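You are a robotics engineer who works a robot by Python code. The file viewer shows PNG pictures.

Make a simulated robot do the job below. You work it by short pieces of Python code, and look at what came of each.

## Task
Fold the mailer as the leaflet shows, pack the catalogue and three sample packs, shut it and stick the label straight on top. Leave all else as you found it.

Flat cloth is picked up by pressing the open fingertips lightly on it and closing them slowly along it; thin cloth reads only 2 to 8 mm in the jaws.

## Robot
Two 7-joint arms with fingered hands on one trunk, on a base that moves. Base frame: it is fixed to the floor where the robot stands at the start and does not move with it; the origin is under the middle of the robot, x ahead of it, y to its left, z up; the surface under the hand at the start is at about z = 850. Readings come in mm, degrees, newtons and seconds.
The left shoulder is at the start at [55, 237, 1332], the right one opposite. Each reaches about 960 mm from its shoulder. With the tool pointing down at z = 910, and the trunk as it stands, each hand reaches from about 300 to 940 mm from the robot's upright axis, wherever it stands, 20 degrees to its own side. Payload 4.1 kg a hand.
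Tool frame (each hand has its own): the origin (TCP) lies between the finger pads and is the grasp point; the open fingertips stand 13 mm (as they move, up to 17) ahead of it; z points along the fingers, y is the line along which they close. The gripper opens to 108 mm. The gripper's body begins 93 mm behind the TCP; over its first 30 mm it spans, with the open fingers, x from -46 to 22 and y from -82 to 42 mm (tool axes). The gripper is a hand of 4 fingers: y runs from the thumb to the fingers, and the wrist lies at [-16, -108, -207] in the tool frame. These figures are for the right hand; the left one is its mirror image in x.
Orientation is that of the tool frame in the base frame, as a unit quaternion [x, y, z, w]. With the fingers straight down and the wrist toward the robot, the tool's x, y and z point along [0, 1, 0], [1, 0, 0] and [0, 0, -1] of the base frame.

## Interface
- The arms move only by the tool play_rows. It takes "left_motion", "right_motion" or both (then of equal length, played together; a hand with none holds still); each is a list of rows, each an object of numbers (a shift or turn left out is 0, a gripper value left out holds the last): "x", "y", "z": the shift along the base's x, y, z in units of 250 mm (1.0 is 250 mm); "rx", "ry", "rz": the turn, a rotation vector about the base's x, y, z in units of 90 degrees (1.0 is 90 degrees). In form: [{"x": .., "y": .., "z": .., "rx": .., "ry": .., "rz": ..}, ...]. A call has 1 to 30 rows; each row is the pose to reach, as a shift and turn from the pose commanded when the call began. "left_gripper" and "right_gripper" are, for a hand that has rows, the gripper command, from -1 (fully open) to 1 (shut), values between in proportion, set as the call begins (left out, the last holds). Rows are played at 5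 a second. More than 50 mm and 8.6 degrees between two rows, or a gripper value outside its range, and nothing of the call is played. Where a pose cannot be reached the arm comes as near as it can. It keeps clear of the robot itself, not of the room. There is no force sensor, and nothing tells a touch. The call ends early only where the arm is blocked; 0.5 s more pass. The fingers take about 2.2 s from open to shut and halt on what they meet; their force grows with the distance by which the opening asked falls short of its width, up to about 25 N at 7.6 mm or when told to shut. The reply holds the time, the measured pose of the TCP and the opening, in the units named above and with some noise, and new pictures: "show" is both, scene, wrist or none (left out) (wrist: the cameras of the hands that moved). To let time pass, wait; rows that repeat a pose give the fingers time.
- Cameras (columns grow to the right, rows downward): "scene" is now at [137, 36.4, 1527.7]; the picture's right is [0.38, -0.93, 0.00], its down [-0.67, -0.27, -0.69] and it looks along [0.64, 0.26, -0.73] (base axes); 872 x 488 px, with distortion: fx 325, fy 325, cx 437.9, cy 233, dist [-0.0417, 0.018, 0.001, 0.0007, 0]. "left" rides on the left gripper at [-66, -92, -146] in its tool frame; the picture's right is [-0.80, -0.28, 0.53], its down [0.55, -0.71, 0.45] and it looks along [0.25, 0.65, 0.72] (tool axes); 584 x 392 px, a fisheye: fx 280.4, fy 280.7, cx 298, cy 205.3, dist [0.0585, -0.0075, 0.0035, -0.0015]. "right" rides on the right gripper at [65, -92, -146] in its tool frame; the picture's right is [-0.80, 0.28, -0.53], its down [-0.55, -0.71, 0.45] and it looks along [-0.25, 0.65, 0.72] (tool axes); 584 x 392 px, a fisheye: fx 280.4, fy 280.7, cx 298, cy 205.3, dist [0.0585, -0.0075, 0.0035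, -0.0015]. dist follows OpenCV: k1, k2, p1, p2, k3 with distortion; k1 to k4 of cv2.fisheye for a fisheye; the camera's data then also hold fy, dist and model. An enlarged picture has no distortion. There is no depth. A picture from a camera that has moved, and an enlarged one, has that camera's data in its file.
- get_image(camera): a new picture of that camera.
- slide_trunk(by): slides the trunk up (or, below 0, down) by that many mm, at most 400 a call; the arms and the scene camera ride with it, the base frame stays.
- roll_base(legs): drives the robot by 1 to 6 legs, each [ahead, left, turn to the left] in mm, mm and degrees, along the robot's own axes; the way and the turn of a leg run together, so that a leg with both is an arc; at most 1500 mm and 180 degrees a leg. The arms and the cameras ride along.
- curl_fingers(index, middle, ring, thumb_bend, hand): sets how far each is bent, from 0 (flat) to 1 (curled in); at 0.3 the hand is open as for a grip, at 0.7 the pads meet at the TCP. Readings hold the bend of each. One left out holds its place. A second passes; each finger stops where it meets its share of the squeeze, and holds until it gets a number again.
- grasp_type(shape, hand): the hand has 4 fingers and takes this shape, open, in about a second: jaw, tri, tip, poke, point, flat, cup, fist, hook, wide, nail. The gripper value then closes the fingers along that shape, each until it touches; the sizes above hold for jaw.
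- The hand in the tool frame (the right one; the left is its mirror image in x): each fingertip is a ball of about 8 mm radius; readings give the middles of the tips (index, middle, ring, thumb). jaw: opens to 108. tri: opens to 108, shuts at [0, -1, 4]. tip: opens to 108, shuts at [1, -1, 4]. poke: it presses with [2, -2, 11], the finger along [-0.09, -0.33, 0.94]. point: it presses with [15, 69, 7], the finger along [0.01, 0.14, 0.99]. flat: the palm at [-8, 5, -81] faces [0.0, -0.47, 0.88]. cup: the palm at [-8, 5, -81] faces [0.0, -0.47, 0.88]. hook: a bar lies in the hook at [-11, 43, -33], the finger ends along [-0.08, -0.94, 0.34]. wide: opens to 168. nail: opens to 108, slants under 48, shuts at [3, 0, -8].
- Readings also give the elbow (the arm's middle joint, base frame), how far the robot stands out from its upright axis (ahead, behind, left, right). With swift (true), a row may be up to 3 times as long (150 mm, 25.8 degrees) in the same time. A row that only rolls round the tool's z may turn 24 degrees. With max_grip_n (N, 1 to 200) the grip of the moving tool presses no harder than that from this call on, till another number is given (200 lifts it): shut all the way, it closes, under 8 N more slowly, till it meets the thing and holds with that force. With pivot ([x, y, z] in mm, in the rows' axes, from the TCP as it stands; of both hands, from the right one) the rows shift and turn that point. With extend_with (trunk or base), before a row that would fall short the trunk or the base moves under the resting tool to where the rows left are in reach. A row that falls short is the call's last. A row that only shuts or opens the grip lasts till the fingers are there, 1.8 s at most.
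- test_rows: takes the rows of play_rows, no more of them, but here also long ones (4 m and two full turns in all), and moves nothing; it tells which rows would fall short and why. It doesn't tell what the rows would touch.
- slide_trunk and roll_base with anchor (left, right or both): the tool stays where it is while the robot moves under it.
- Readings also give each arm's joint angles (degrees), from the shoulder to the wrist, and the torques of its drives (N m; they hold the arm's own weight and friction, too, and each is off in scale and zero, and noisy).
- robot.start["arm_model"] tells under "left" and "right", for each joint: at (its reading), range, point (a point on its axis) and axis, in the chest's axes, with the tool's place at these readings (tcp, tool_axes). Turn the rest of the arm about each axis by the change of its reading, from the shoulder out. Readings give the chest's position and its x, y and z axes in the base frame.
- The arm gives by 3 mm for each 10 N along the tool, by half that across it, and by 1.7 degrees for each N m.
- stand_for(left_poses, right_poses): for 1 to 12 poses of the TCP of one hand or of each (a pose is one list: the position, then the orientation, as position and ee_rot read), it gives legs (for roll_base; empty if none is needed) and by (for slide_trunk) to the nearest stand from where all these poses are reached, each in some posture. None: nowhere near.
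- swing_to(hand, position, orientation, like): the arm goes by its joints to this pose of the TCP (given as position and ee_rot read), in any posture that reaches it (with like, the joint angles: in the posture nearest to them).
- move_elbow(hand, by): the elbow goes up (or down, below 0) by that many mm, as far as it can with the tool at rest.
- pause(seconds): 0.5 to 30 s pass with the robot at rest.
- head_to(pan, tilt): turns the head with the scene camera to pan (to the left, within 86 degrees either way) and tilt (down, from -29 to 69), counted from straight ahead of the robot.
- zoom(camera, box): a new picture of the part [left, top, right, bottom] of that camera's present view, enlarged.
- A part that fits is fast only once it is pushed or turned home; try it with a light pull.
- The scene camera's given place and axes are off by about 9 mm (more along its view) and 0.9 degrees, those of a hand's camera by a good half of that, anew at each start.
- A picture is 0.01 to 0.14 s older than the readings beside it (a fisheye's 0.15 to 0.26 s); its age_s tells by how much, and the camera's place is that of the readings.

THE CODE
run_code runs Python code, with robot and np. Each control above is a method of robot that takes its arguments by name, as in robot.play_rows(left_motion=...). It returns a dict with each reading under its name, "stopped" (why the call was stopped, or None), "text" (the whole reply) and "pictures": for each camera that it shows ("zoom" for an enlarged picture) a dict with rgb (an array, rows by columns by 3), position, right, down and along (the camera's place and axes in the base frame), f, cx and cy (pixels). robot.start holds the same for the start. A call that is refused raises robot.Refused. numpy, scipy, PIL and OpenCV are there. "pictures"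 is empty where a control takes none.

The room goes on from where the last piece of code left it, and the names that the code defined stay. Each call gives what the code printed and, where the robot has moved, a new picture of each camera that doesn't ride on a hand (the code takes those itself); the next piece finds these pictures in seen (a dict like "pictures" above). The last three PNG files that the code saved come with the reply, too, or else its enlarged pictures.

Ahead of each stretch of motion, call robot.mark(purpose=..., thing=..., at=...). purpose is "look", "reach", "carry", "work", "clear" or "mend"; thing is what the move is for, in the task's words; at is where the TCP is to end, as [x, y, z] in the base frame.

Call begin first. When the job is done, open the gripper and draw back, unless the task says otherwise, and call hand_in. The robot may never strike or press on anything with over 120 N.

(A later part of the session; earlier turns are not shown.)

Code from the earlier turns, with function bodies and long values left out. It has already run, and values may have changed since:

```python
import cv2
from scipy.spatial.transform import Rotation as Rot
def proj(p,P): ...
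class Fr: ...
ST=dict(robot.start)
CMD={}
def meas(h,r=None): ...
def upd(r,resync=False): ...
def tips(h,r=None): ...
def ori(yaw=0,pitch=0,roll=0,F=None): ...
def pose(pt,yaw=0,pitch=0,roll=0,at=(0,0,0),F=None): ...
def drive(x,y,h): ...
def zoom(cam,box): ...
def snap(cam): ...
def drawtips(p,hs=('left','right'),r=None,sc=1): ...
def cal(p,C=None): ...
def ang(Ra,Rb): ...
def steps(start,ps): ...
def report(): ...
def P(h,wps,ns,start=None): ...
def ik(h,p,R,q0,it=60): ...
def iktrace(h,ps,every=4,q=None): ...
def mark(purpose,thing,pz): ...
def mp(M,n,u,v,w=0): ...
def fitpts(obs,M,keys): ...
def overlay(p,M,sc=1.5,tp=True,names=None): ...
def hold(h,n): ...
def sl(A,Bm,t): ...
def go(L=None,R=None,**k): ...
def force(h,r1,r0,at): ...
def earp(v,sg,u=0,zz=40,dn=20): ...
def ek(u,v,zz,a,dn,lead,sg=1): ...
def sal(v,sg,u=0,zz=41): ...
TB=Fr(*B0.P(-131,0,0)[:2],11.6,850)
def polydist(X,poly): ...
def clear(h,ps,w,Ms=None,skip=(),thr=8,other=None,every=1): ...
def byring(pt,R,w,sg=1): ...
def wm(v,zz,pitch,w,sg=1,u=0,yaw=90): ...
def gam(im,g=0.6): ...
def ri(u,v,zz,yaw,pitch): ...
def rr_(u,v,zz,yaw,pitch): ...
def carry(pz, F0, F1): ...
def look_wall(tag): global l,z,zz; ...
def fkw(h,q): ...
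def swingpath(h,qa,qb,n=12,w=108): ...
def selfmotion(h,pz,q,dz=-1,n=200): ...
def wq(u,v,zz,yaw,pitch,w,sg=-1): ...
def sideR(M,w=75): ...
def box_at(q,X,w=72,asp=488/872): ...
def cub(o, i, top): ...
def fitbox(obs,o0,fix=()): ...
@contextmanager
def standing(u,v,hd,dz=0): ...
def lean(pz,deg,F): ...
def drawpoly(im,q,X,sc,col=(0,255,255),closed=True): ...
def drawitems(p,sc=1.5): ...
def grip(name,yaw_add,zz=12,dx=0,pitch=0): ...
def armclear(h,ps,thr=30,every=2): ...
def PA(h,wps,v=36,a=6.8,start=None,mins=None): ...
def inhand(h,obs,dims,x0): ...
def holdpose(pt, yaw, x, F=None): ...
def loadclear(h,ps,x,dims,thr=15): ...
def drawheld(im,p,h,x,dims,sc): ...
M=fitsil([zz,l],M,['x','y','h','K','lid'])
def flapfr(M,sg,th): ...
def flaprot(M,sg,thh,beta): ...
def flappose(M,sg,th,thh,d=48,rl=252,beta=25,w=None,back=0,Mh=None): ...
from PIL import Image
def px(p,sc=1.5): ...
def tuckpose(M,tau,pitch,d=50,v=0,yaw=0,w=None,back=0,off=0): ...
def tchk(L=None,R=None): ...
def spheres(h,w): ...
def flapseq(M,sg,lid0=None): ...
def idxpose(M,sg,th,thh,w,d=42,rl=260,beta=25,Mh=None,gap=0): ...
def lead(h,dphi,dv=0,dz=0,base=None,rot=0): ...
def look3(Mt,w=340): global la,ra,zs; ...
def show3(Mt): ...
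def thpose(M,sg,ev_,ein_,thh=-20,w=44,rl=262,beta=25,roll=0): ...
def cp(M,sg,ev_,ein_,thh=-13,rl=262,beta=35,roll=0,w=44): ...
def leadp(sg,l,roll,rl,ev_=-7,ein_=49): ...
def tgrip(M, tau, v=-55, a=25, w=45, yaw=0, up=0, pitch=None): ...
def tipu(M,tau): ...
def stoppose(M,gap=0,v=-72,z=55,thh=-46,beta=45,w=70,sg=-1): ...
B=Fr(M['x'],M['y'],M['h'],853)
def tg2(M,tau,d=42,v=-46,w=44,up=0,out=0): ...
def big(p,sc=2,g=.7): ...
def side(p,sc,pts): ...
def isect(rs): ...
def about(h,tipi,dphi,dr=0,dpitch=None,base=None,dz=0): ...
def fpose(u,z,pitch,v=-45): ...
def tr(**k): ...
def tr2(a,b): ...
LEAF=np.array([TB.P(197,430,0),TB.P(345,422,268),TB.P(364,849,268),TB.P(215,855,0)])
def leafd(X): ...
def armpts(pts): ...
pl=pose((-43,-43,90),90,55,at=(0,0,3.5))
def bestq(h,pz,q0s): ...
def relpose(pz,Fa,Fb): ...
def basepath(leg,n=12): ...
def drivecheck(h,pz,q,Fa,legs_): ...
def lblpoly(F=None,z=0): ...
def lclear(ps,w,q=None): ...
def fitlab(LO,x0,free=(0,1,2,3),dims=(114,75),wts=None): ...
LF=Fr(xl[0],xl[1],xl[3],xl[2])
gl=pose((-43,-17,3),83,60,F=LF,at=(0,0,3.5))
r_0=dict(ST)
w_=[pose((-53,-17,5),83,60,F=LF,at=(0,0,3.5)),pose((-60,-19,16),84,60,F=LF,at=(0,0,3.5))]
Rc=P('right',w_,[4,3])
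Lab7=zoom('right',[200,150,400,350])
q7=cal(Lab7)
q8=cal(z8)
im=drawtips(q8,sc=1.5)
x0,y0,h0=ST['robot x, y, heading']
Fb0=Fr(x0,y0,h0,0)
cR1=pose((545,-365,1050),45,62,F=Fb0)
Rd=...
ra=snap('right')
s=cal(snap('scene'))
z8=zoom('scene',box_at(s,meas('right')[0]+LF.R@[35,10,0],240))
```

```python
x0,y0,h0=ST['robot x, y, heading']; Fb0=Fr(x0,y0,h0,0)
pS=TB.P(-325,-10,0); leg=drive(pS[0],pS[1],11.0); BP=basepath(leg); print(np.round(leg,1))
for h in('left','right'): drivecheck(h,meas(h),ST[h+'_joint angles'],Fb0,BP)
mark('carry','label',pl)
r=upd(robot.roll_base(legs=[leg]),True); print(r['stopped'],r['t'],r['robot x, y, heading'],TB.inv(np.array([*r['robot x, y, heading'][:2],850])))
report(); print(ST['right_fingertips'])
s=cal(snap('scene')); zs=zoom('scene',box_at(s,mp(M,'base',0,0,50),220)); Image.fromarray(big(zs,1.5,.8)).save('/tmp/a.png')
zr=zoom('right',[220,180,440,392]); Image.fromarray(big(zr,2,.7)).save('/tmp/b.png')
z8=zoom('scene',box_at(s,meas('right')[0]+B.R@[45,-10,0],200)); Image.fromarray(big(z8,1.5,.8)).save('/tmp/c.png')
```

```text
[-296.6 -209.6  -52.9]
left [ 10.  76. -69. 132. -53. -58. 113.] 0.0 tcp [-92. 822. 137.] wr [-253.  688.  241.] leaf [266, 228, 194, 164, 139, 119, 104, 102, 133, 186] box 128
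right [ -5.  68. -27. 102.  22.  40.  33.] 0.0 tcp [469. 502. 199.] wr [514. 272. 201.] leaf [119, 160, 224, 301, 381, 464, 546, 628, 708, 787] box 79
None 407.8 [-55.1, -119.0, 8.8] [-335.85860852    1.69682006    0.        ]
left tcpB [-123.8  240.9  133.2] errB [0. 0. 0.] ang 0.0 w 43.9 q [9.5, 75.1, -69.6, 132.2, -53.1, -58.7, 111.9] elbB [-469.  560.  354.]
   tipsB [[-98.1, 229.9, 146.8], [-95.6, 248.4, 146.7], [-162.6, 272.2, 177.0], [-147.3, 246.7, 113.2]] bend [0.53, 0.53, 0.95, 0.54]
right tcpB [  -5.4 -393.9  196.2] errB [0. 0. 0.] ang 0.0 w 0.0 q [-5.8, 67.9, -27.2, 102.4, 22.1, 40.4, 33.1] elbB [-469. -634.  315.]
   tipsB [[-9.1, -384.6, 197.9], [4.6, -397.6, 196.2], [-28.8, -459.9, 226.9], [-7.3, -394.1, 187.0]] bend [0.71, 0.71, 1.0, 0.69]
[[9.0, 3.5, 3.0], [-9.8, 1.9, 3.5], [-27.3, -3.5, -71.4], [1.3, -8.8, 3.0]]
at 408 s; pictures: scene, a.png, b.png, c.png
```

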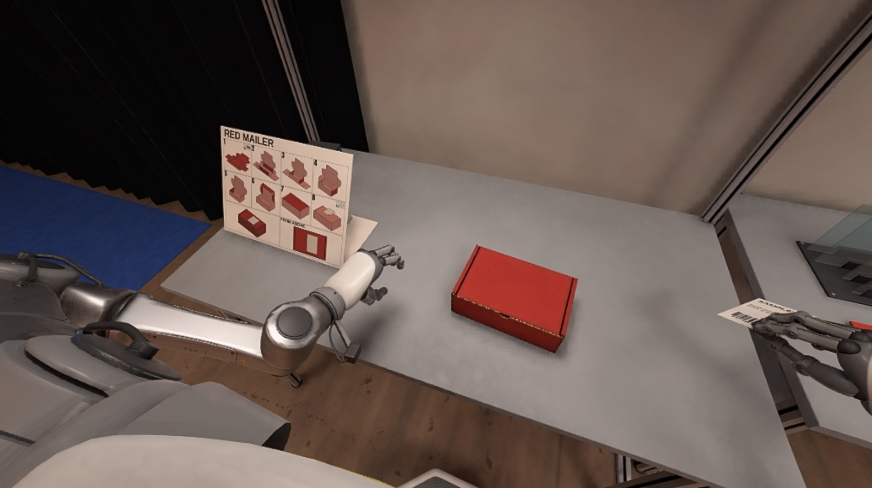

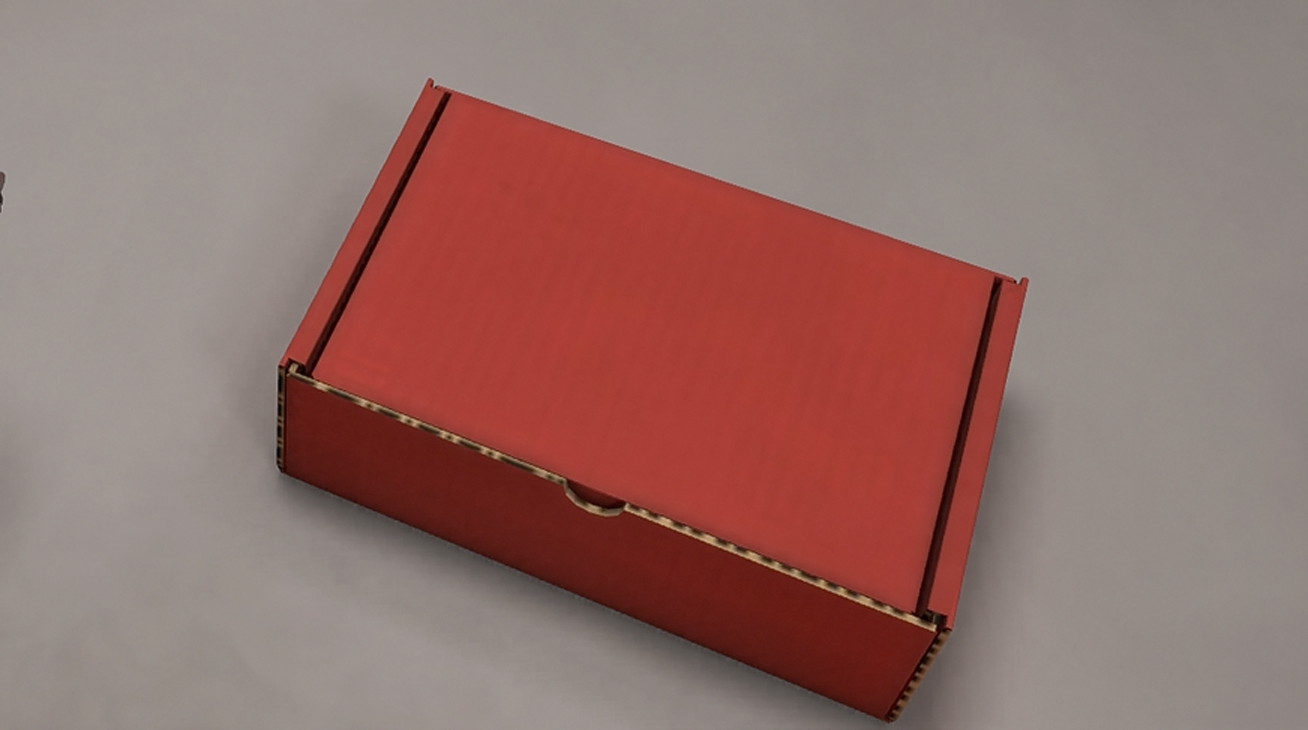

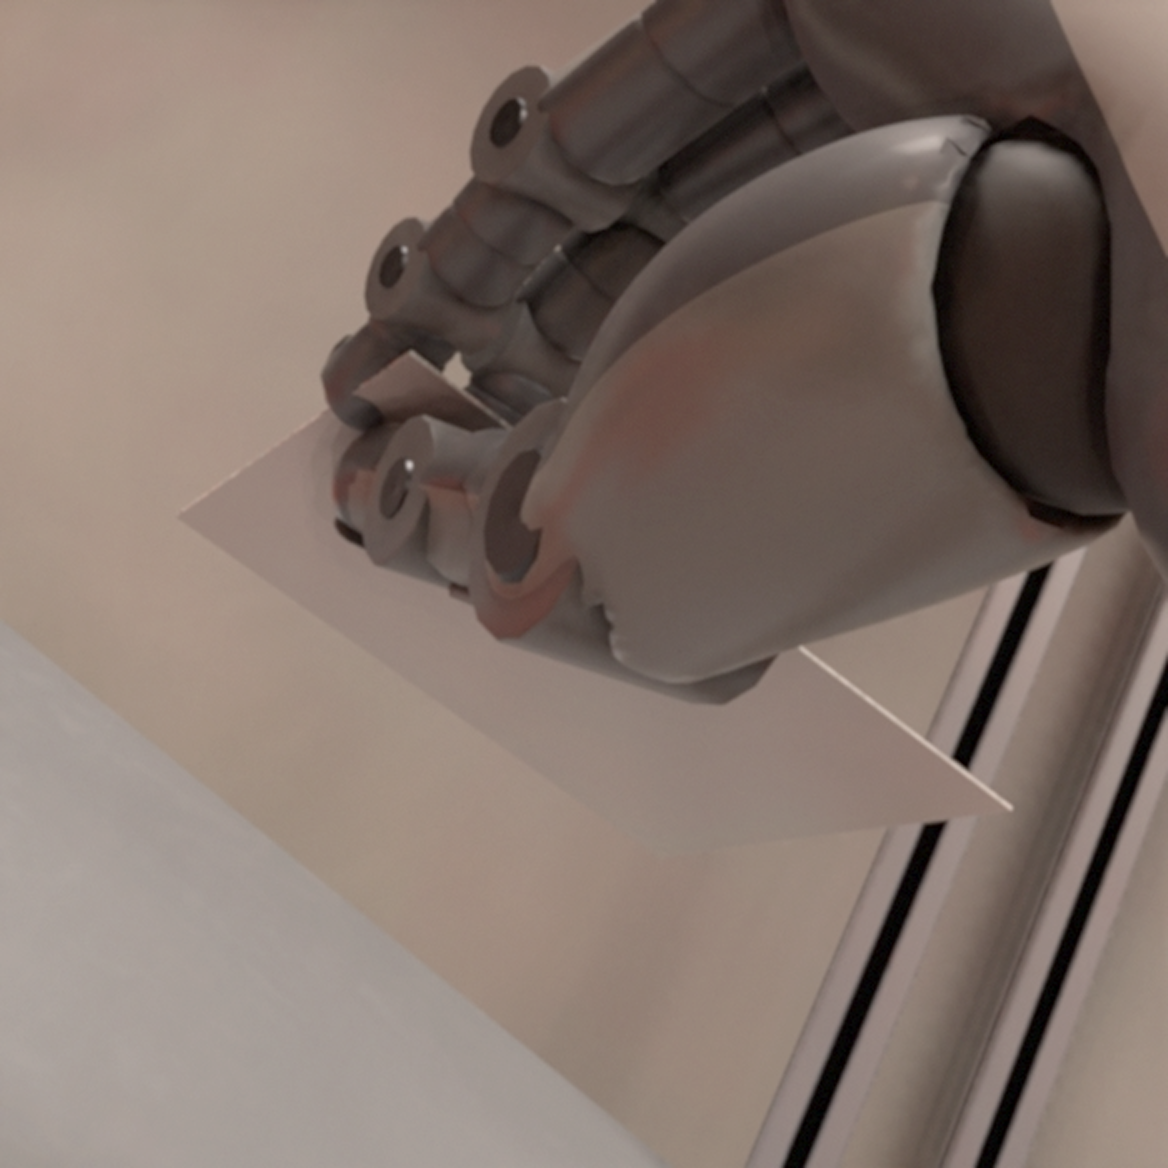

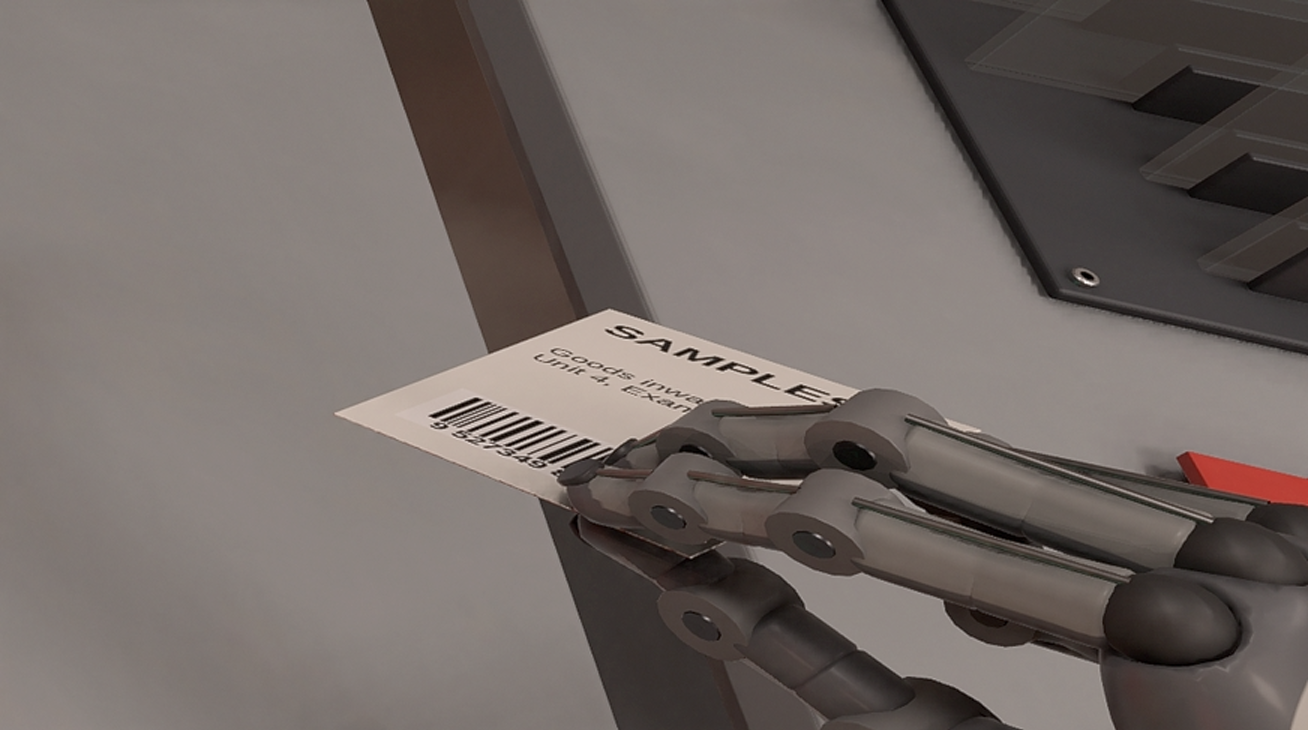

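```python
qr,qs=cal(zr),cal(z8); p0,R0=meas('right')
LO=[(qr,2,(-1,1),(178,515)),(qr,2,(-1,-1),(411,351)),(qr,2,(1,-1),(1013,808)),(qr,2,(1,1),(660,858)),(qs,1.5,(-1,1),(334,413)),(qs,1.5,(1,1),(609,309)),(qs,1.5,(-1,-1),(690,558)),(qs,1.5,(1,-1),(981,430))]
def lab_in_hand(x):
    R=Rot.from_euler('ZYX',x[3:6],degrees=True).as_matrix(); p0,R0=meas('right'); return R0.T@(x[:3]-p0),R0.T@R
xa=fitlab(LO,[*(p0+B.R@[45,-10,-5]),-30,0,-30,114,75],free=range(6),wts=[1]*4+[.5]*4); xb=fitlab(LO[:4],xa,free=range(6)); xc=fitlab(LO,xa,free=range(8),wts=[1]*4+[.7]*4)
for x in(xa,xb,xc):
    t_,R_=lab_in_hand(x); print(t_.round(1),R_.round(2).tolist(),x[6:].round(1)); Rw=Rot.from_euler('ZYX',x[3:6],degrees=True).as_matrix(); print('   tips in label',((tips('right')-x[:3])@Rw).round(1).tolist())
obs=[(zs,1.5,'oL',(77.5,198.5,-2),(430,79)),(zs,1.5,'oR',(77.5,-198.5,-2),(1027,279)),(zs,1.5,'oL',(-77.5,197.5,-3),(278,364)),(zs,1.5,'oR',(-77.5,-197.5,-3),(951,629)),(zs,1.5,'oL',(-77.5,118,-3),(277,468)),(zs,1.5,'oR',(-77.5,-118,-3),(892,721))]
Mt=fitpts(obs,M,['x','y','h']); Mt2=fitpts(obs,M,['x','y','z','h'])
```

```text
[-0.3  0.3 -0.9  0.8 -2.7  0.4 -1.  -0.   1.6 -0.5  2.   0.   1.1 -1.2
  1.3 -0.3]
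[-0.2 -0.   0.2 -0.  -0.2  0.1  0.3 -0. ]
[-1.5  0.3 -1.5  0.7 -2.4  1.  -1.6  0.3  0.7 -0.8  1.5 -0.7  1.3 -1.1
  1.9 -0.6]
[-43.8  -7.9  24.1] [[-0.99, -0.02, -0.12], [-0.11, -0.05, 0.99], [-0.02, 1.0, 0.05]] [114.  75.]
   tips in label [[-53.2, -22.6, 4.1], [-34.4, -21.7, 4.7], [-14.7, -95.9, -2.4], [-44.2, -21.8, -7.2]]
[-43.   -8.4  21.2] [[-0.99, -0.01, -0.11], [-0.11, -0.06, 0.99], [-0.02, 1.0, 0.05]] [114.  75.]
   tips in label [[-52.7, -19.4, 5.1], [-33.8, -18.6, 5.6], [-14.6, -92.8, -1.9], [-43.7, -18.6, -6.2]]
[-43.7  -8.   24.7] [[-0.99, -0.01, -0.11], [-0.11, -0.05, 0.99], [-0.02, 1.0, 0.05]] [115.2  76.1]
   tips in label [[-53.2, -23.0, 4.4], [-34.4, -22.1, 5.0], [-14.9, -96.4, -1.9], [-44.2, -22.3, -6.9]]
{'x': 504.1, 'y': -8.4, 'h': 4.9} [ 1.4 -0.8 -1.1 -1.5  1.3 -0.4 -0.7 -0.9  0.5  1.9 -1.   2. ]
{'x': 503.2, 'y': -8.5, 'z': 854.4, 'h': 4.9} [ 1.2 -1.2 -0.8 -1.7  0.9 -0.5 -0.5 -0.8  0.1  1.9 -0.8  2.2]
at 408 s; pictures: none, as the robot has not moved
```

```python
M.update(x=503.7,y=-8.4,h=4.9); B=Fr(M['x'],M['y'],M['h'],853)
xm=(xa+xb)/2; tH,RH=lab_in_hand(xm)
VL=-19.5; ZT=76.0; SL=1.0   # label centre v, lid top height at u=0, lid slope (deg, front lower)
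def labpose(t,up=0,du=0,dv=0,dyaw=0):
    R=B.R@Rot.from_euler('ZYX',[dyaw,-SL,-t],degrees=True).as_matrix(); return B.P(du,VL+37.5+dv,ZT+0.3+up)-R@[0,37.5,0],R
def toolfor(lp): Rt=lp[1]@RH.T; return (lp[0]-Rt@tH,Rt)
hov=toolfor(labpose(32,12)); print(B.inv(hov[0]).round(1),(B.R.T@hov[1]).round(2))
e=CMD['right']
Rh=PA('right',[(B.P(-30,-200,175),sl(e[1],hov[1],.6)),(hov[0]+B.R@[0,-25,22],hov[1]),hov],mins=[1,1,3])
clear('right',Rh+[toolfor(labpose(32,0))],1,thr=14); iktrace('right',Rh,3)
ft=np.array([0.4,30.1,4.5])
def lpress(u,v,z,yaw=-80,pitch=-8): R=ori(yaw,pitch,0); return (B.P(u,v,z)-R@ft,R)
for yaw,pitch in((-80,-8),(-60,-8),(-90,-6)):
    lh=lpress(-12,22,118,yaw,pitch); el=CMD['left']
    Lh=PA('left',[(B.P(-50,130,150),sl(el[1],lh[1],.65)),lh])
    print(yaw,len(Lh),len(Rh)); iktrace('left',Lh+[lpress(-12,10,88,yaw,pitch)],4); clear('left',Lh+[lpress(-12,10,88,yaw,pitch)],44,thr=20,other=([toolfor(labpose(30,0))],1)); armclear('left',Lh,thr=60); print(tchk(Lh,Rh))
```

```text
[-44.2 -32.8 121.6] [[-0.99 -0.13 -0.01]
 [-0.07  0.48  0.87]
 [-0.11  0.87 -0.48]]
2 [  4.  66. -38. 103.  15.  42.  35.] 0.0 elb [-411. -637.  304.] wr [-112. -523.  190.]
5 [ 18.  60. -53. 100.   6.  44.  39.] 0.0 elb [-343. -604.  282.] wr [ -71. -430.  179.]
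8 [ 32.  48. -66.  91.  -1.  49.  44.] 0.0 elb [-256. -532.  259.] wr [ -19. -314.  159.]
11 [ 34.  42. -69.  85.  -2.  50.  42.] 0.0 elb [-239. -496.  240.] wr [ -12. -269.  135.]
12 [ 34.  41. -69.  84.  -2.  50.  42.] 0.0 elb [-239. -491.  237.] wr [ -12. -265.  130.]
-80 14 13
3 [ 26.  78. -75. 133. -34. -42.  95.] 0.0 elb [-428.  545.  393.] wr [-272.  271.  281.]
7 [ 60.  75. -97. 130.   5. -28.  64.] 0.0 elb [-316.  516.  465.] wr [-161.  245.  334.]
11 [  97.   54. -128.  119.   44.  -10.   40.] 0.0 elb [-181.  386.  579.] wr [-50. 167. 350.]
14 [ 103.   38. -138.  110.   55.    1.   35.] 0.0 elb [-135.  288.  590.] wr [-15. 119. 317.]
   left lid 14:midT+5
   left hand 14:idxP+5
  arm left  [ 108.   38. -142.  112.   55.    5.   36.] 0.0
every row is in reach
-60 11 13
3 [ 32.  76. -78. 135. -21. -45.  87.] 0.0 elb [-398.  538.  393.] wr [-246.  254.  298.]
7 [ 67.  67. -97. 130.  26. -38.  57.] 0.0 elb [-262.  482.  467.] wr [-123.  195.  349.]
11 [  81.   49. -108.  117.   50.  -32.   41.] 0.0 elb [-170.  385.  485.] wr [-52. 111. 317.]
   left lid 11:midT+5
   left hand 11:idxP+11
  arm left  [  85.   52. -108.  120.   55.  -31.   39.] 0.0
every row is in reach
-90 14 13
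3 [ 25.  79. -75. 131. -37. -38.  96.] 0.0 elb [-431.  547.  398.] wr [-271.  278.  279.]
7 [  64.   75. -102.  128.    1.  -20.   65.] 0.0 elb [-314.  515.  479.] wr [-154.  257.  331.]
11 [ 101.   50. -136.  112.   27.    5.   51.] 0.0 elb [-172.  365.  595.] wr [-34. 176. 347.]
14 [ 102.   36. -143.  102.   30.   14.   50.] 0.0 elb [-131.  280.  585.] wr [  4. 126. 313.]
   left lid 14:midT+5
   left hand 14:idxP+5
  arm left  [ 106.   38. -144.  104.   28.   17.   53.] 0.0
every row is in reach
at 408 s; pictures: scene
```

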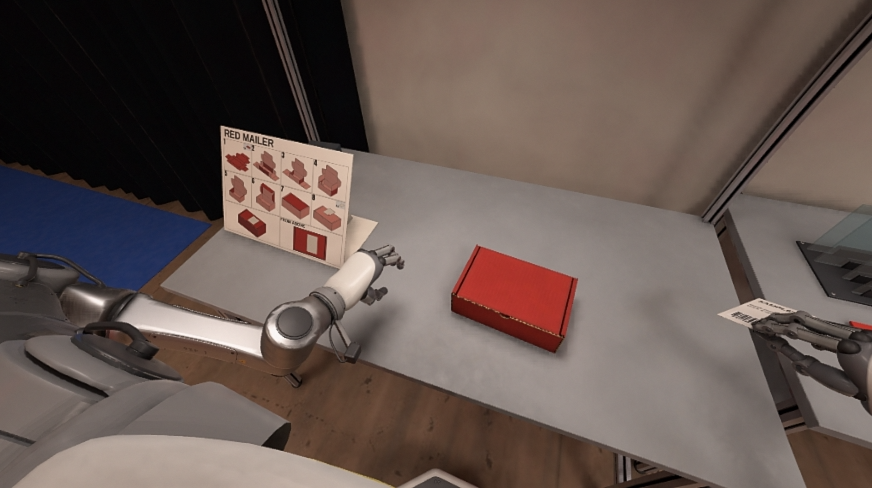

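```python
import inspect
report()
s=cal(snap('scene'))
z=cal(zoom('scene',box_at(s,B.P(0,-200,120),380)))
im=overlay(z,M,1.5) if True else None
from PIL import Image
Image.fromarray(im).save('a.png')
Image.fromarray(big(snap('right'),1.6)).save('b.png')
Image.fromarray(big(snap('left'),1.6)).save('c.png')
```

```text
left tcpB [-130.5  235.9  133.2] errB [0. 0. 0.] ang 0.0 w 43.9 q [9.5, 75.1, -69.6, 132.2, -53.1, -58.7, 111.9] elbB [-483.  546.  354.]
   tipsB [[-104.6, 225.5, 146.8], [-102.5, 244.1, 146.7], [-170.1, 266.2, 177.0], [-154.2, 241.1, 113.2]] bend [0.53, 0.53, 0.95, 0.54]
right tcpB [   3.4 -395.8  196.2] errB [0. 0. 0.] ang 0.0 w 0.0 q [-5.8, 67.9, -27.2, 102.4, 22.1, 40.4, 33.1] elbB [-454. -647.  315.]
   tipsB [[-0.6, -386.7, 197.9], [13.4, -399.3, 196.2], [-18.5, -462.4, 226.9], [1.4, -396.1, 187.0]] bend [0.71, 0.71, 1.0, 0.69]
at 408 s; pictures: a.png, b.png, c.png
```

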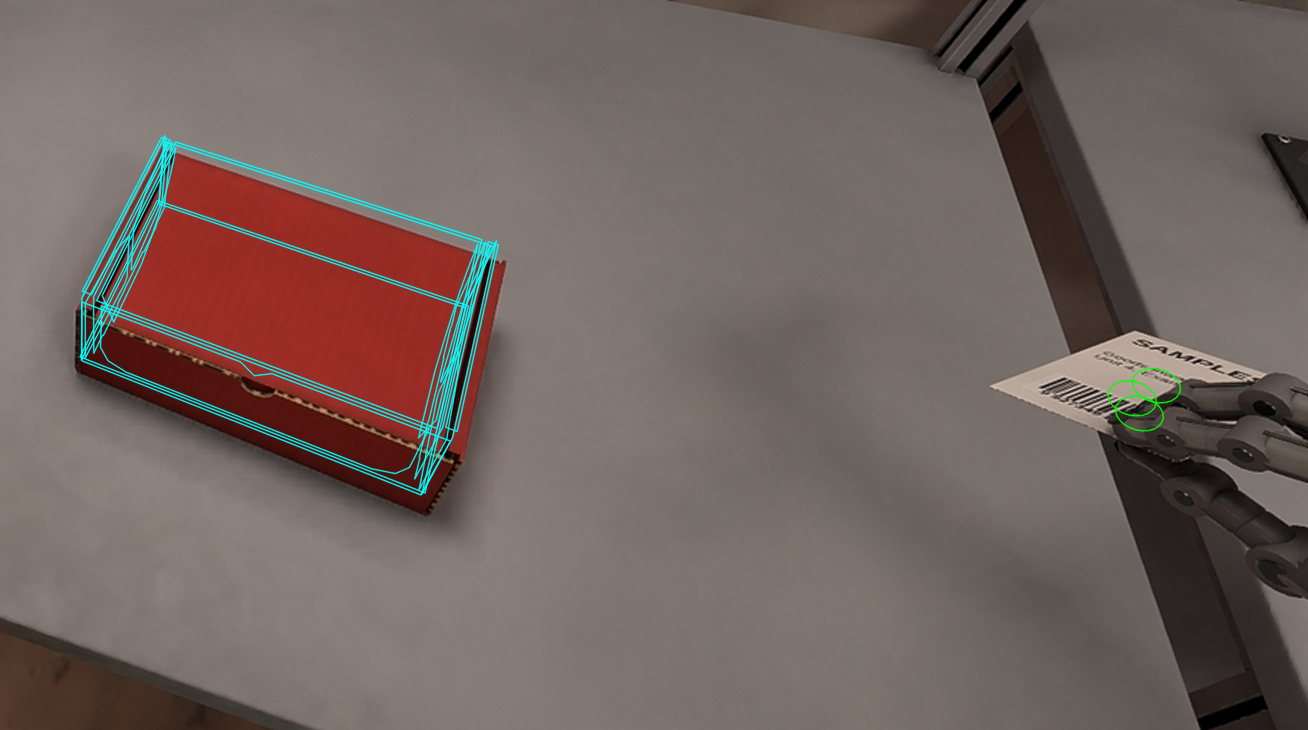

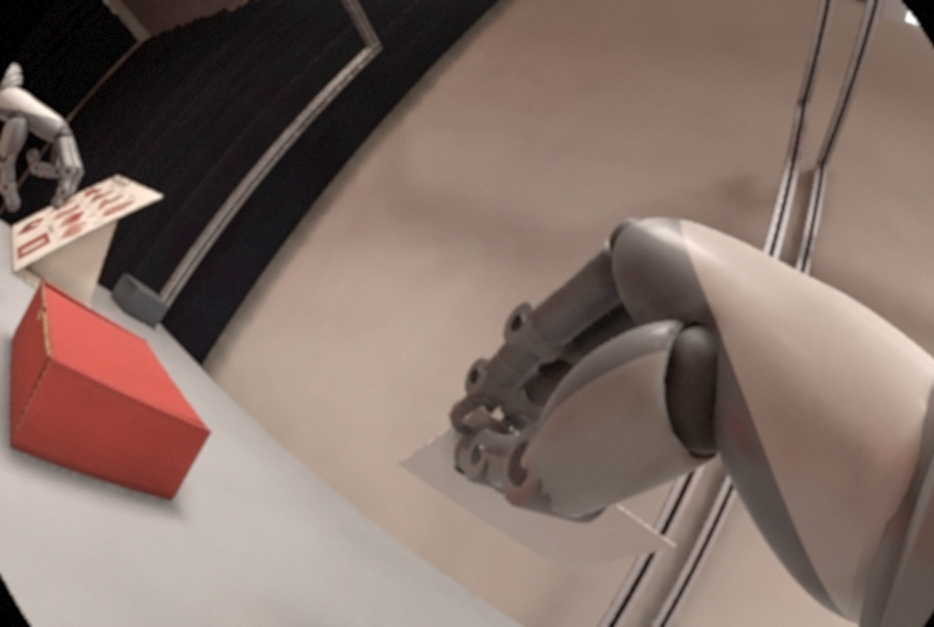

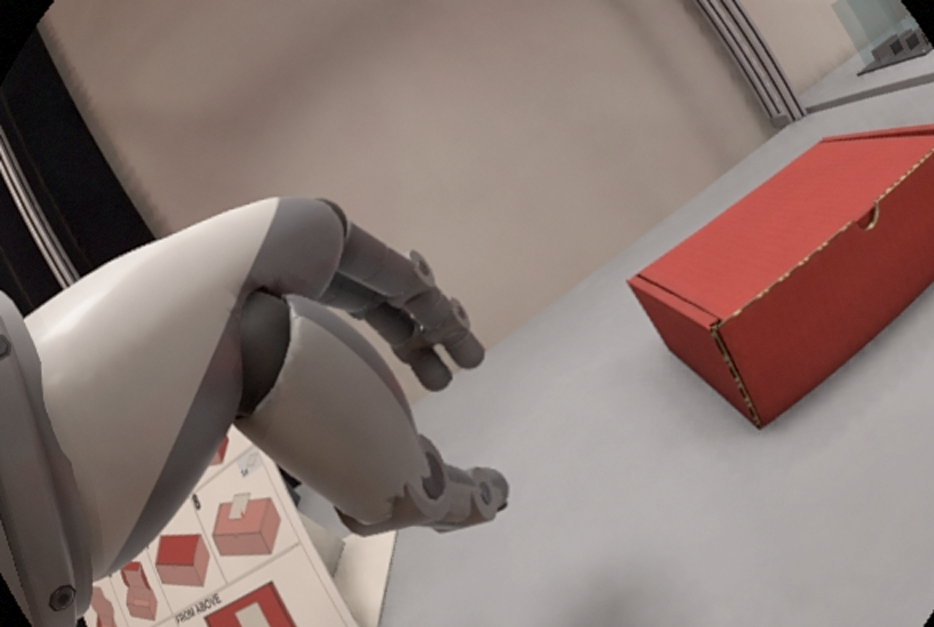

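```python
s=cal(snap('scene'))
z=zoom('scene',box_at(s,mp(M,'base',0,0,50),220))
im=overlay(z,M,1.5)
im=drawpoly(im,cal(z),[B.P(a,-19.5+b,76) for a,b in((-57,-37.5),(-57,37.5),(57,37.5),(57,-37.5))],1.5,(255,255,0))
Image.fromarray(im).save('a.png')
zl=zoom('scene',box_at(s,LEAF.mean(0),260))
Image.fromarray(big(zl,1.6,.8)).save('b.png')
Image.fromarray(big(s,1.6,.8)).save('c.png')
```

```text
at 408 s; pictures: a.png, b.png, c.png
```

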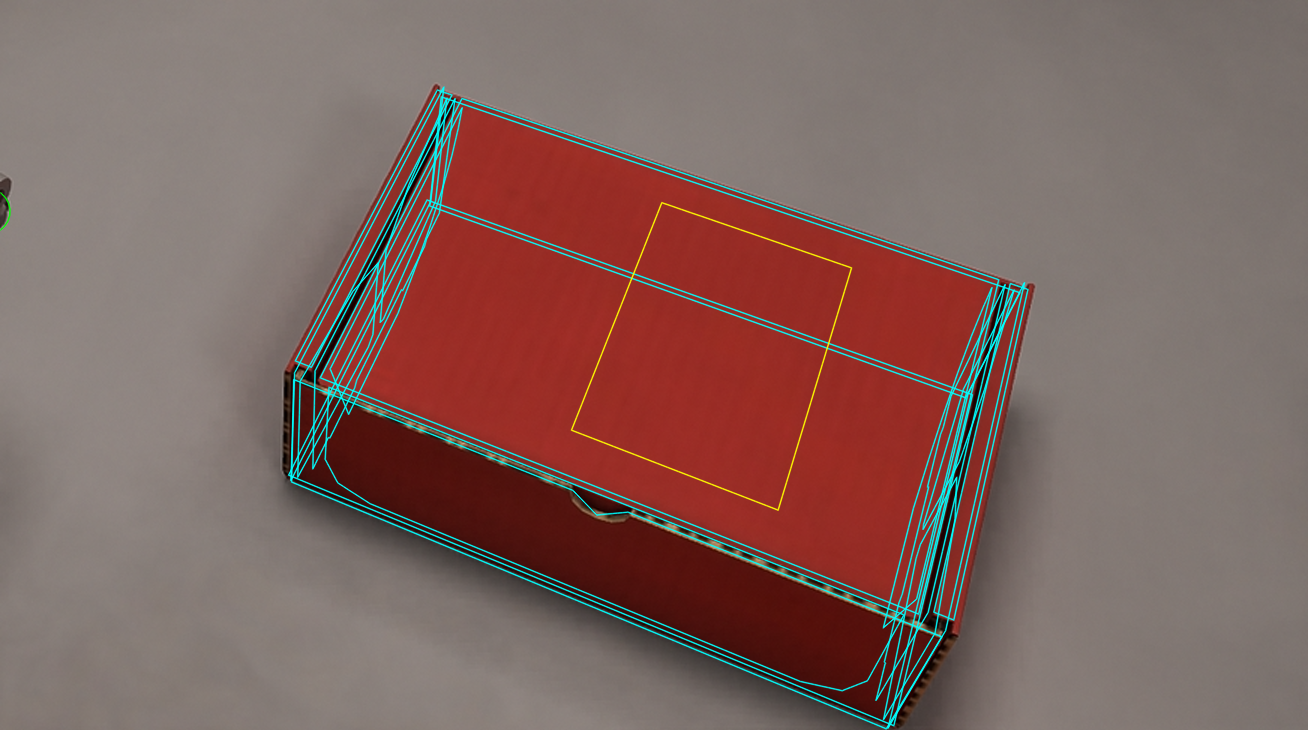

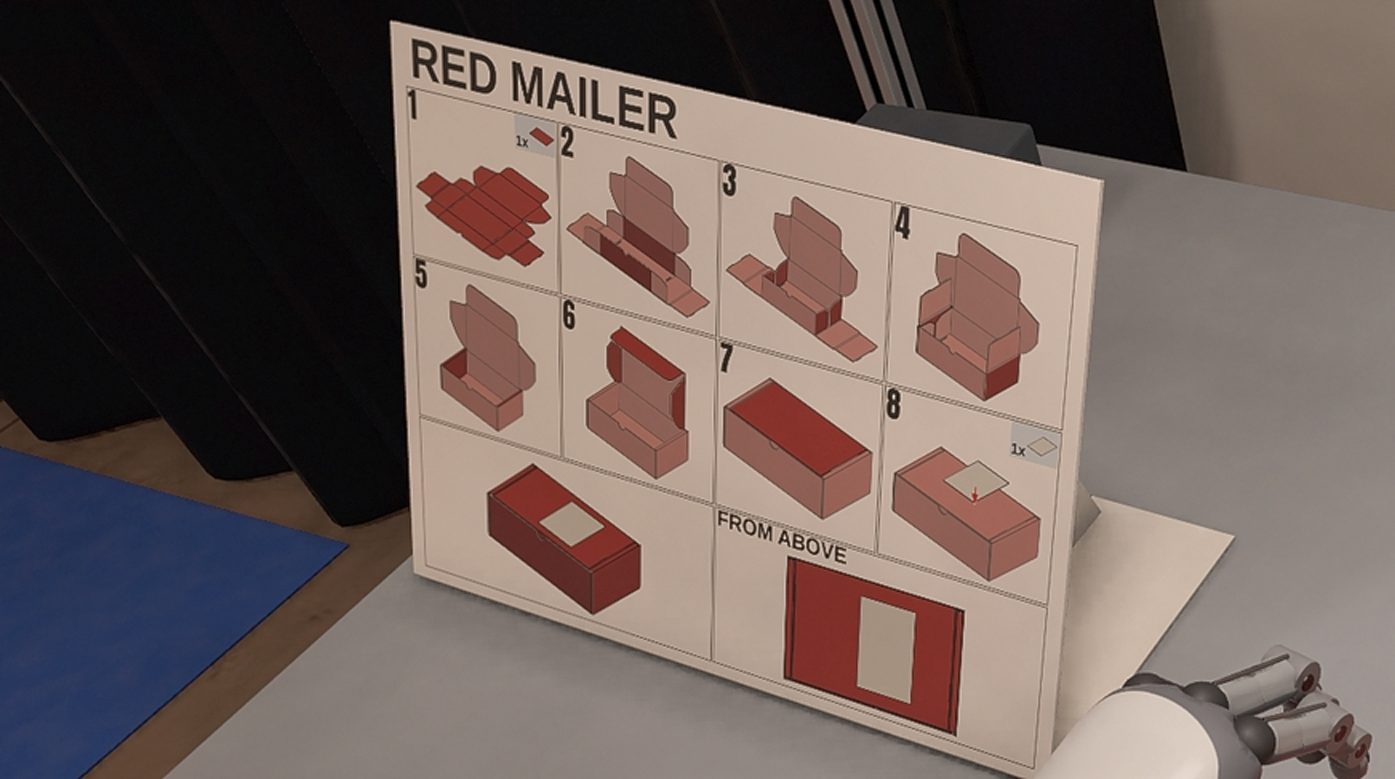

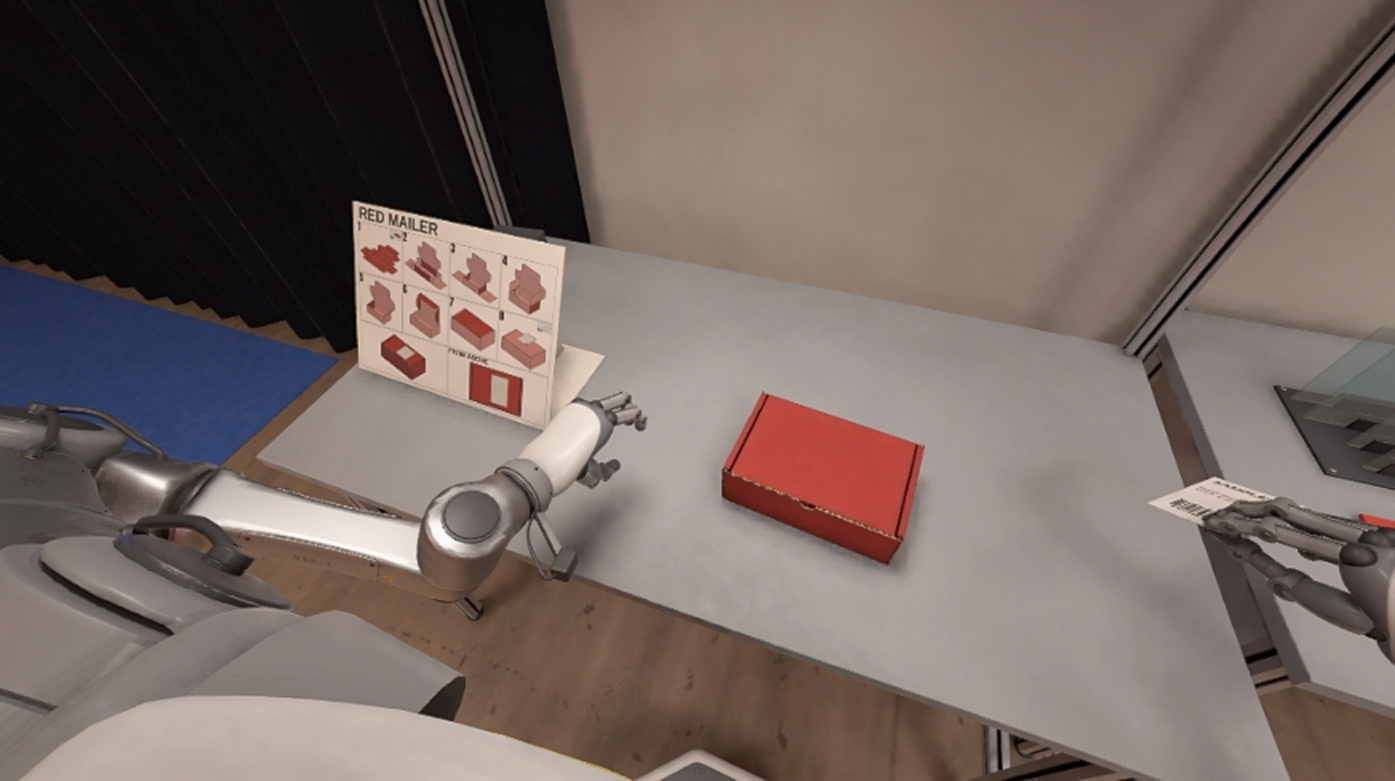

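```python
hov=toolfor(labpose(32,12)); low=toolfor(labpose(28,0))
print('hov',B.inv(hov[0]).round(1),'low',B.inv(low[0]).round(1))
nm,A=spheres('right',0); X=B.inv(low[0]+A[:,:3]@low[1].T)
for n_,x_,r_ in zip(nm,X,A[:,3]): print(n_,x_.round(0),r_,end=' | ')
print()
for yaw in(-20,-30,-45,-60):
    for pitch in(-8,5,15,25):
        for u in (0,):
            ps=lpress(u,10,90,yaw,pitch)
            path_=PA('left',[lpress(u,10,115,yaw,pitch),ps])
            q=ST['left_joint angles']
            for p_,R_ in path_: q,e,pts=ik('left',p_,R_,q)
            nm1,A1=spheres('left',44); X1=ps[0]+A1[:,:3]@ps[1].T; X2=low[0]+A[:,:3]@low[1].T
            D=np.linalg.norm(X1[:,None]-X2[None],axis=2)-A1[:,3][:,None]-A[:,3][None]
            i,j=np.unravel_index(D.argmin(),D.shape)
            zz=B.inv(X1)[:,2]-A1[:,3]
            print(yaw,pitch,u,'n',len(path_),'e',round(e,3),'q',q.round(0),'elb',B.inv(pts[3]).round(0),'hand',nm1[i],nm[j],D.min().round(0),'tips',B.inv(ps[0]+np.array(ST['left_fingertips'])@ps[1].T).round(0).tolist())
```

```text
hov [-44.2 -32.8 121.6] low [-44.1 -35.  106. ]
idxT [-54. -29. 111.] 8.0 | idxD [-55. -36. 127.] 9.0 | idxP [-59. -52. 152.] 10.5 | idxp [-60. -74. 160.] 10.0 | idxM [-59. -95. 167.] 12.5 | palm [ -58. -113.  165.] 16.0 | palm [ -54. -140.  151.] 17.0 | palm [ -49. -163.  135.] 19.0 | midT [-35. -27. 113.] 8.0 | midD [-37. -35. 129.] 9.0 | midP [-38. -51. 154.] 10.5 | midp [-37. -73. 162.] 10.0 | midM [-36. -93. 170.] 12.5 | palm [ -35. -111.  167.] 16.0 | palm [ -32. -138.  154.] 17.0 | palm [ -30. -162.  137.] 19.0 | rngT [-16. -90. 128.] 8.0 | rngD [-16. -72. 125.] 9.0 | rngP [-15. -60. 143.] 10.5 | rngp [-14. -76. 158.] 10.0 | rngM [-12. -92. 172.] 12.5 | palm [ -11. -110.  170.] 16.0 | palm [  -8. -137.  156.] 17.0 | palm [ -11. -160.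  139.] 19.0 | thT [-42. -36.  98.] 8.0 | thI [-37. -60.  96.] 10.0 | thM [-36. -95. 104.] 13.0 | thB [ -37. -116.  116.] 18.0 | thB [ -36. -139.  120.] 19.0 | ring [ -18. -193.  113.] 40.0 | ring [ -15. -229.  106.] 42.0 | wrist [ -12. -267.   98.] 55.0 | cam [ -99. -222.   76.] 25.0 | 
-20 -8 0 n 9 e 0.0 q [ 56.  42. -79. 121.  34. -73.  71.] elb [-206.  384.  337.] hand idxD midT 32.0 tips [[-4.0, 2.0, 90.0], [3.0, 19.0, 89.0], [-18.0, 45.0, 159.0], [-56.0, 34.0, 101.0]]
-20 5 0 n 8 e 0.0 q [ 48.  44. -80. 123.  12. -69.  75.] elb [-243.  402.  301.] hand idxD midT 29.0 tips [[-4.0, 2.0, 90.0], [3.0, 19.0, 89.0], [-31.0, 50.0, 151.0], [-56.0, 34.0, 87.0]]
-20 15 0 n 8 e 0.0 q [ 41.  44. -80. 122.  -4. -64.  79.] elb [-274.  411.  274.] hand idxD midT 28.0 tips [[-4.0, 2.0, 90.0], [3.0, 19.0, 89.0], [-41.0, 54.0, 142.0], [-55.0, 33.0, 76.0]]
-20 25 0 n 8 e 0.0 q [ 35.  44. -80. 118. -22. -58.  85.] elb [-306.  415.  248.] hand idxP midT 26.0 tips [[-4.0, 2.0, 90.0], [4.0, 19.0, 89.0], [-49.0, 57.0, 132.0], [-52.0, 32.0, 66.0]]
-30 -8 0 n 10 e 0.0 q [ 60.  46. -84. 120.  37. -63.  64.] elb [-200.  395.  370.] hand idxD midT 29.0 tips [[-5.0, 2.0, 90.0], [5.0, 18.0, 89.0], [-11.0, 48.0, 159.0], [-51.0, 43.0, 101.0]]
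-30 5 0 n 8 e 0.0 q [ 52.  48. -84. 122.  16. -57.  71.] elb [-236.  420.  336.] hand idxD midT 28.0 tips [[-5.0, 2.0, 90.0], [5.0, 18.0, 89.0], [-24.0, 55.0, 151.0], [-51.0, 43.0, 87.0]]
-30 15 0 n 8 e 0.0 q [ 45.  49. -84. 121.  -2. -51.  77.] elb [-268.  432.  308.] hand idxD midT 27.0 tips [[-5.0, 2.0, 90.0], [5.0, 18.0, 89.0], [-33.0, 60.0, 142.0], [-50.0, 43.0, 76.0]]
-30 25 0 n 8 e 0.0 q [ 38.  49. -81. 117. -21. -45.  85.] elb [-301.  438.  279.] hand idxD midT 26.0 tips [[-5.0, 2.0, 90.0], [5.0, 18.0, 89.0], [-40.0, 64.0, 132.0], [-47.0, 41.0, 66.0]]
-45 -8 0 n 11 e 0.0 q [ 69.  49. -93. 118.  44. -48.  52.] elb [-187.  399.  423.] hand idxD midT 27.0 tips [[-7.0, 4.0, 90.0], [7.0, 17.0, 89.0], [-1.0, 49.0, 159.0], [-40.0, 55.0, 101.0]]
-45 5 0 n 10 e 0.0 q [ 62.  53. -94. 119.  21. -38.  63.] elb [-221.  431.  394.] hand idxD midT 26.0 tips [[-7.0, 4.0, 90.0], [7.0, 17.0, 89.0], [-11.0, 60.0, 151.0], [-41.0, 56.0, 87.0]]
-45 15 0 n 9 e 0.0 q [ 53.  54. -91. 117.   0. -31.  73.] elb [-253.  449.  361.] hand idxD midT 26.0 tips [[-7.0, 4.0, 90.0], [7.0, 17.0, 89.0], [-18.0, 67.0, 142.0], [-40.0, 55.0, 76.0]]
-45 25 0 n 8 e 0.0 q [ 43.  54. -84. 111. -23. -22.  86.] elb [-291.  457.  319.] hand idxD midT 26.0 tips [[-7.0, 4.0, 90.0], [7.0, 17.0, 89.0], [-24.0, 73.0, 132.0], [-38.0, 52.0, 66.0]]
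-60 -8 0 n 13 e 0.0 q [  81.   49. -107.  115.   53.  -31.   38.] elb [-167.  381.  488.] hand idxP midT 23.0 tips [[-8.0, 6.0, 90.0], [8.0, 15.0, 89.0], [9.0, 48.0, 159.0], [-27.0, 64.0, 101.0]]
-60 5 0 n 12 e 0.0 q [  74.   53. -109.  114.   24.  -18.   57.] elb [-195.  418.  459.] hand idxP midT 24.0 tips [[-8.0, 6.0, 90.0], [8.0, 15.0, 89.0], [2.0, 61.0, 151.0], [-28.0, 65.0, 87.0]]
-60 15 0 n 11 e 0.0 q [  63.   56. -101.  109.   -3.   -9.   74.] elb [-229.  444.  409.] hand idxD midT 25.0 tips [[-8.0, 6.0, 90.0], [8.0, 15.0, 89.0], [-3.0, 70.0, 142.0], [-27.0, 63.0, 76.0]]
-60 25 0 n 11 e 0.0 q [ 46.  55. -82. 101. -32.   2.  91.] elb [-281.  458.  334.] hand idxD midT 26.0 tips [[-8.0, 6.0, 90.0], [8.0, 15.0, 89.0], [-7.0, 77.0, 132.0], [-25.0, 61.0, 66.0]]
at 408 s; pictures: none, as the robot has not moved
```

```python
LY,LP=-40,-4
fi=np.array(ST['left_fingertips'][0],float)
def lidx(u,v,z,yaw=None,pitch=None):
    R=ori(LY if yaw is None else yaw,LP if pitch is None else pitch,0); return (B.P(u,v,z)-R@fi,R)
print(len(Rh),[B.inv(p[0]).round(0).tolist() for p in Rh])
print(np.linalg.norm(Rh[-1][0]-hov[0]),ang(Rh[-1][1],hov[1]))
lh=lidx(0,42,120)
Lh=P('left',[lh],[len(Rh)])
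print(steps(CMD['left'],Lh),steps(CMD['right'],Rh))
clear('left',Lh,44,thr=15,other=(Rh,0)); clear('right',Rh,0,thr=15)
iktrace('left',Lh); iktrace('right',Rh)
print(tchk(Lh,Rh))
for p,R in Rh[-5:]:
    c=p+R@tH; Rl=R@RH
    print(B.inv(np.array([c+Rl@[a*57,b*37.5,0] for a,b in((-1,1),(1,1),(1,-1),(-1,-1))])).round(0).tolist())
```

```text
13 [[-0.0, -375.0, 194.0], [-6.0, -346.0, 191.0], [-12.0, -311.0, 188.0], [-19.0, -274.0, 184.0], [-25.0, -236.0, 180.0], [-30.0, -200.0, 175.0], [-35.0, -161.0, 169.0], [-39.0, -118.0, 161.0], [-43.0, -81.0, 152.0], [-44.0, -58.0, 144.0], [-44.0, -46.0, 135.0], [-44.0, -38.0, 127.0], [-44.0, -33.0, 122.0]]
5.684341886080802e-14 4.474558050035543e-15
(np.float64(20.12541893048516), np.float64(5.286743999979951)) (np.float64(43.660102201117056), np.float64(5.973879333731658))
3 [ 24.  73. -75. 135. -30. -53.  94.] 0.0 elb [-421.  534.  358.] wr [-277.  243.  274.]
7 [ 49.  66. -85. 133.   7. -51.  74.] 0.0 elb [-308.  499.  390.] wr [-176.  196.  316.]
11 [ 66.  58. -92. 124.  36. -47.  59.] 0.0 elb [-224.  445.  435.] wr [-89. 147. 339.]
12 [ 68.  56. -92. 123.  40. -46.  57.] 0.0 elb [-214.  437.  442.] wr [-78. 140. 341.]
3 [  8.  65. -43. 102.  12.  43.  37.] 0.0 elb [-390. -629.  297.] wr [ -99. -494.  186.]
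7 [ 28.  53. -62.  94.   0.  48.  43.] 0.0 elb [-282. -560.  266.] wr [ -35. -352.  167.]
11 [ 34.  42. -69.  85.  -2.  50.  42.] 0.0 elb [-239. -496.  240.] wr [ -12. -269.  135.]
12 [ 34.  41. -69.  84.  -2.  50.  42.] 0.0 elb [-239. -491.  237.] wr [ -12. -265.  130.]
every row is in reach
[[-54.0, -30.0, 118.0], [60.0, -34.0, 119.0], [57.0, -97.0, 159.0], [-57.0, -93.0, 157.0]]
[[-57.0, -7.0, 109.0], [57.0, -7.0, 111.0], [56.0, -71.0, 151.0], [-58.0, -71.0, 149.0]]
[[-57.0, 5.0, 101.0], [57.0, 5.0, 103.0], [56.0, -59.0, 143.0], [-58.0, -59.0, 141.0]]
[[-57.0, 13.0, 92.0], [57.0, 13.0, 94.0], [56.0, -50.0, 134.0], [-58.0, -50.0, 132.0]]
[[-57.0, 18.0, 87.0], [57.0, 18.0, 89.0], [56.0, -46.0, 129.0], [-58.0, -46.0, 127.0]]
at 408 s; pictures: scene
```

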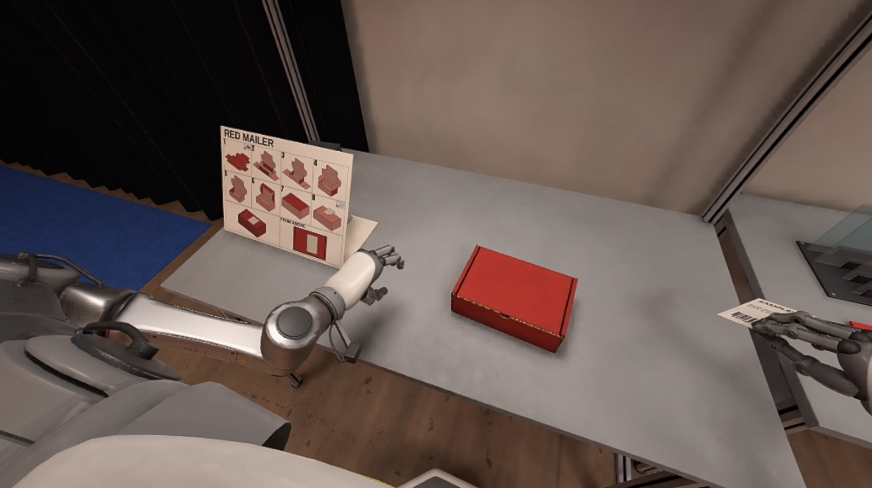

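```python
z=zoom('scene',box_at(s,mp(M,'base',0,0,70),300)); q=cal(z)
print('cam',B.inv(q['position']).round(0))
def drawhand(im,q,h,ps,w,sc,col):
    nm,A=spheres(h,w); X=ps[0]+A[:,:3]@ps[1].T
    for x_,r_ in zip(X,A[:,3]):
        c=(proj(q,x_)[0]+.5)*sc-.5; d=(x_-q['position'])@q['along']
        cv2.circle(im,(int(c[0]),int(c[1])),int(r_*q['f']/d*sc),col,1,cv2.LINE_AA)
    return im
def labcorn(lp): return np.array([lp[0]+lp[1]@[a*57,b*37.5,0] for a,b in((-1,1),(1,1),(1,-1),(-1,-1))])
im=big(z,1.5,1)
drawhand(im,q,'left',lh,44,1.5,(0,255,0)); drawhand(im,q,'right',hov,0,1.5,(0,200,255))
drawpoly(im,q,labcorn(labpose(32,12)),1.5,(255,255,0))
Image.fromarray(im).save('a.png')
```

```text
cam [-438.  -29.  679.]
at 408 s; pictures: a.png
```

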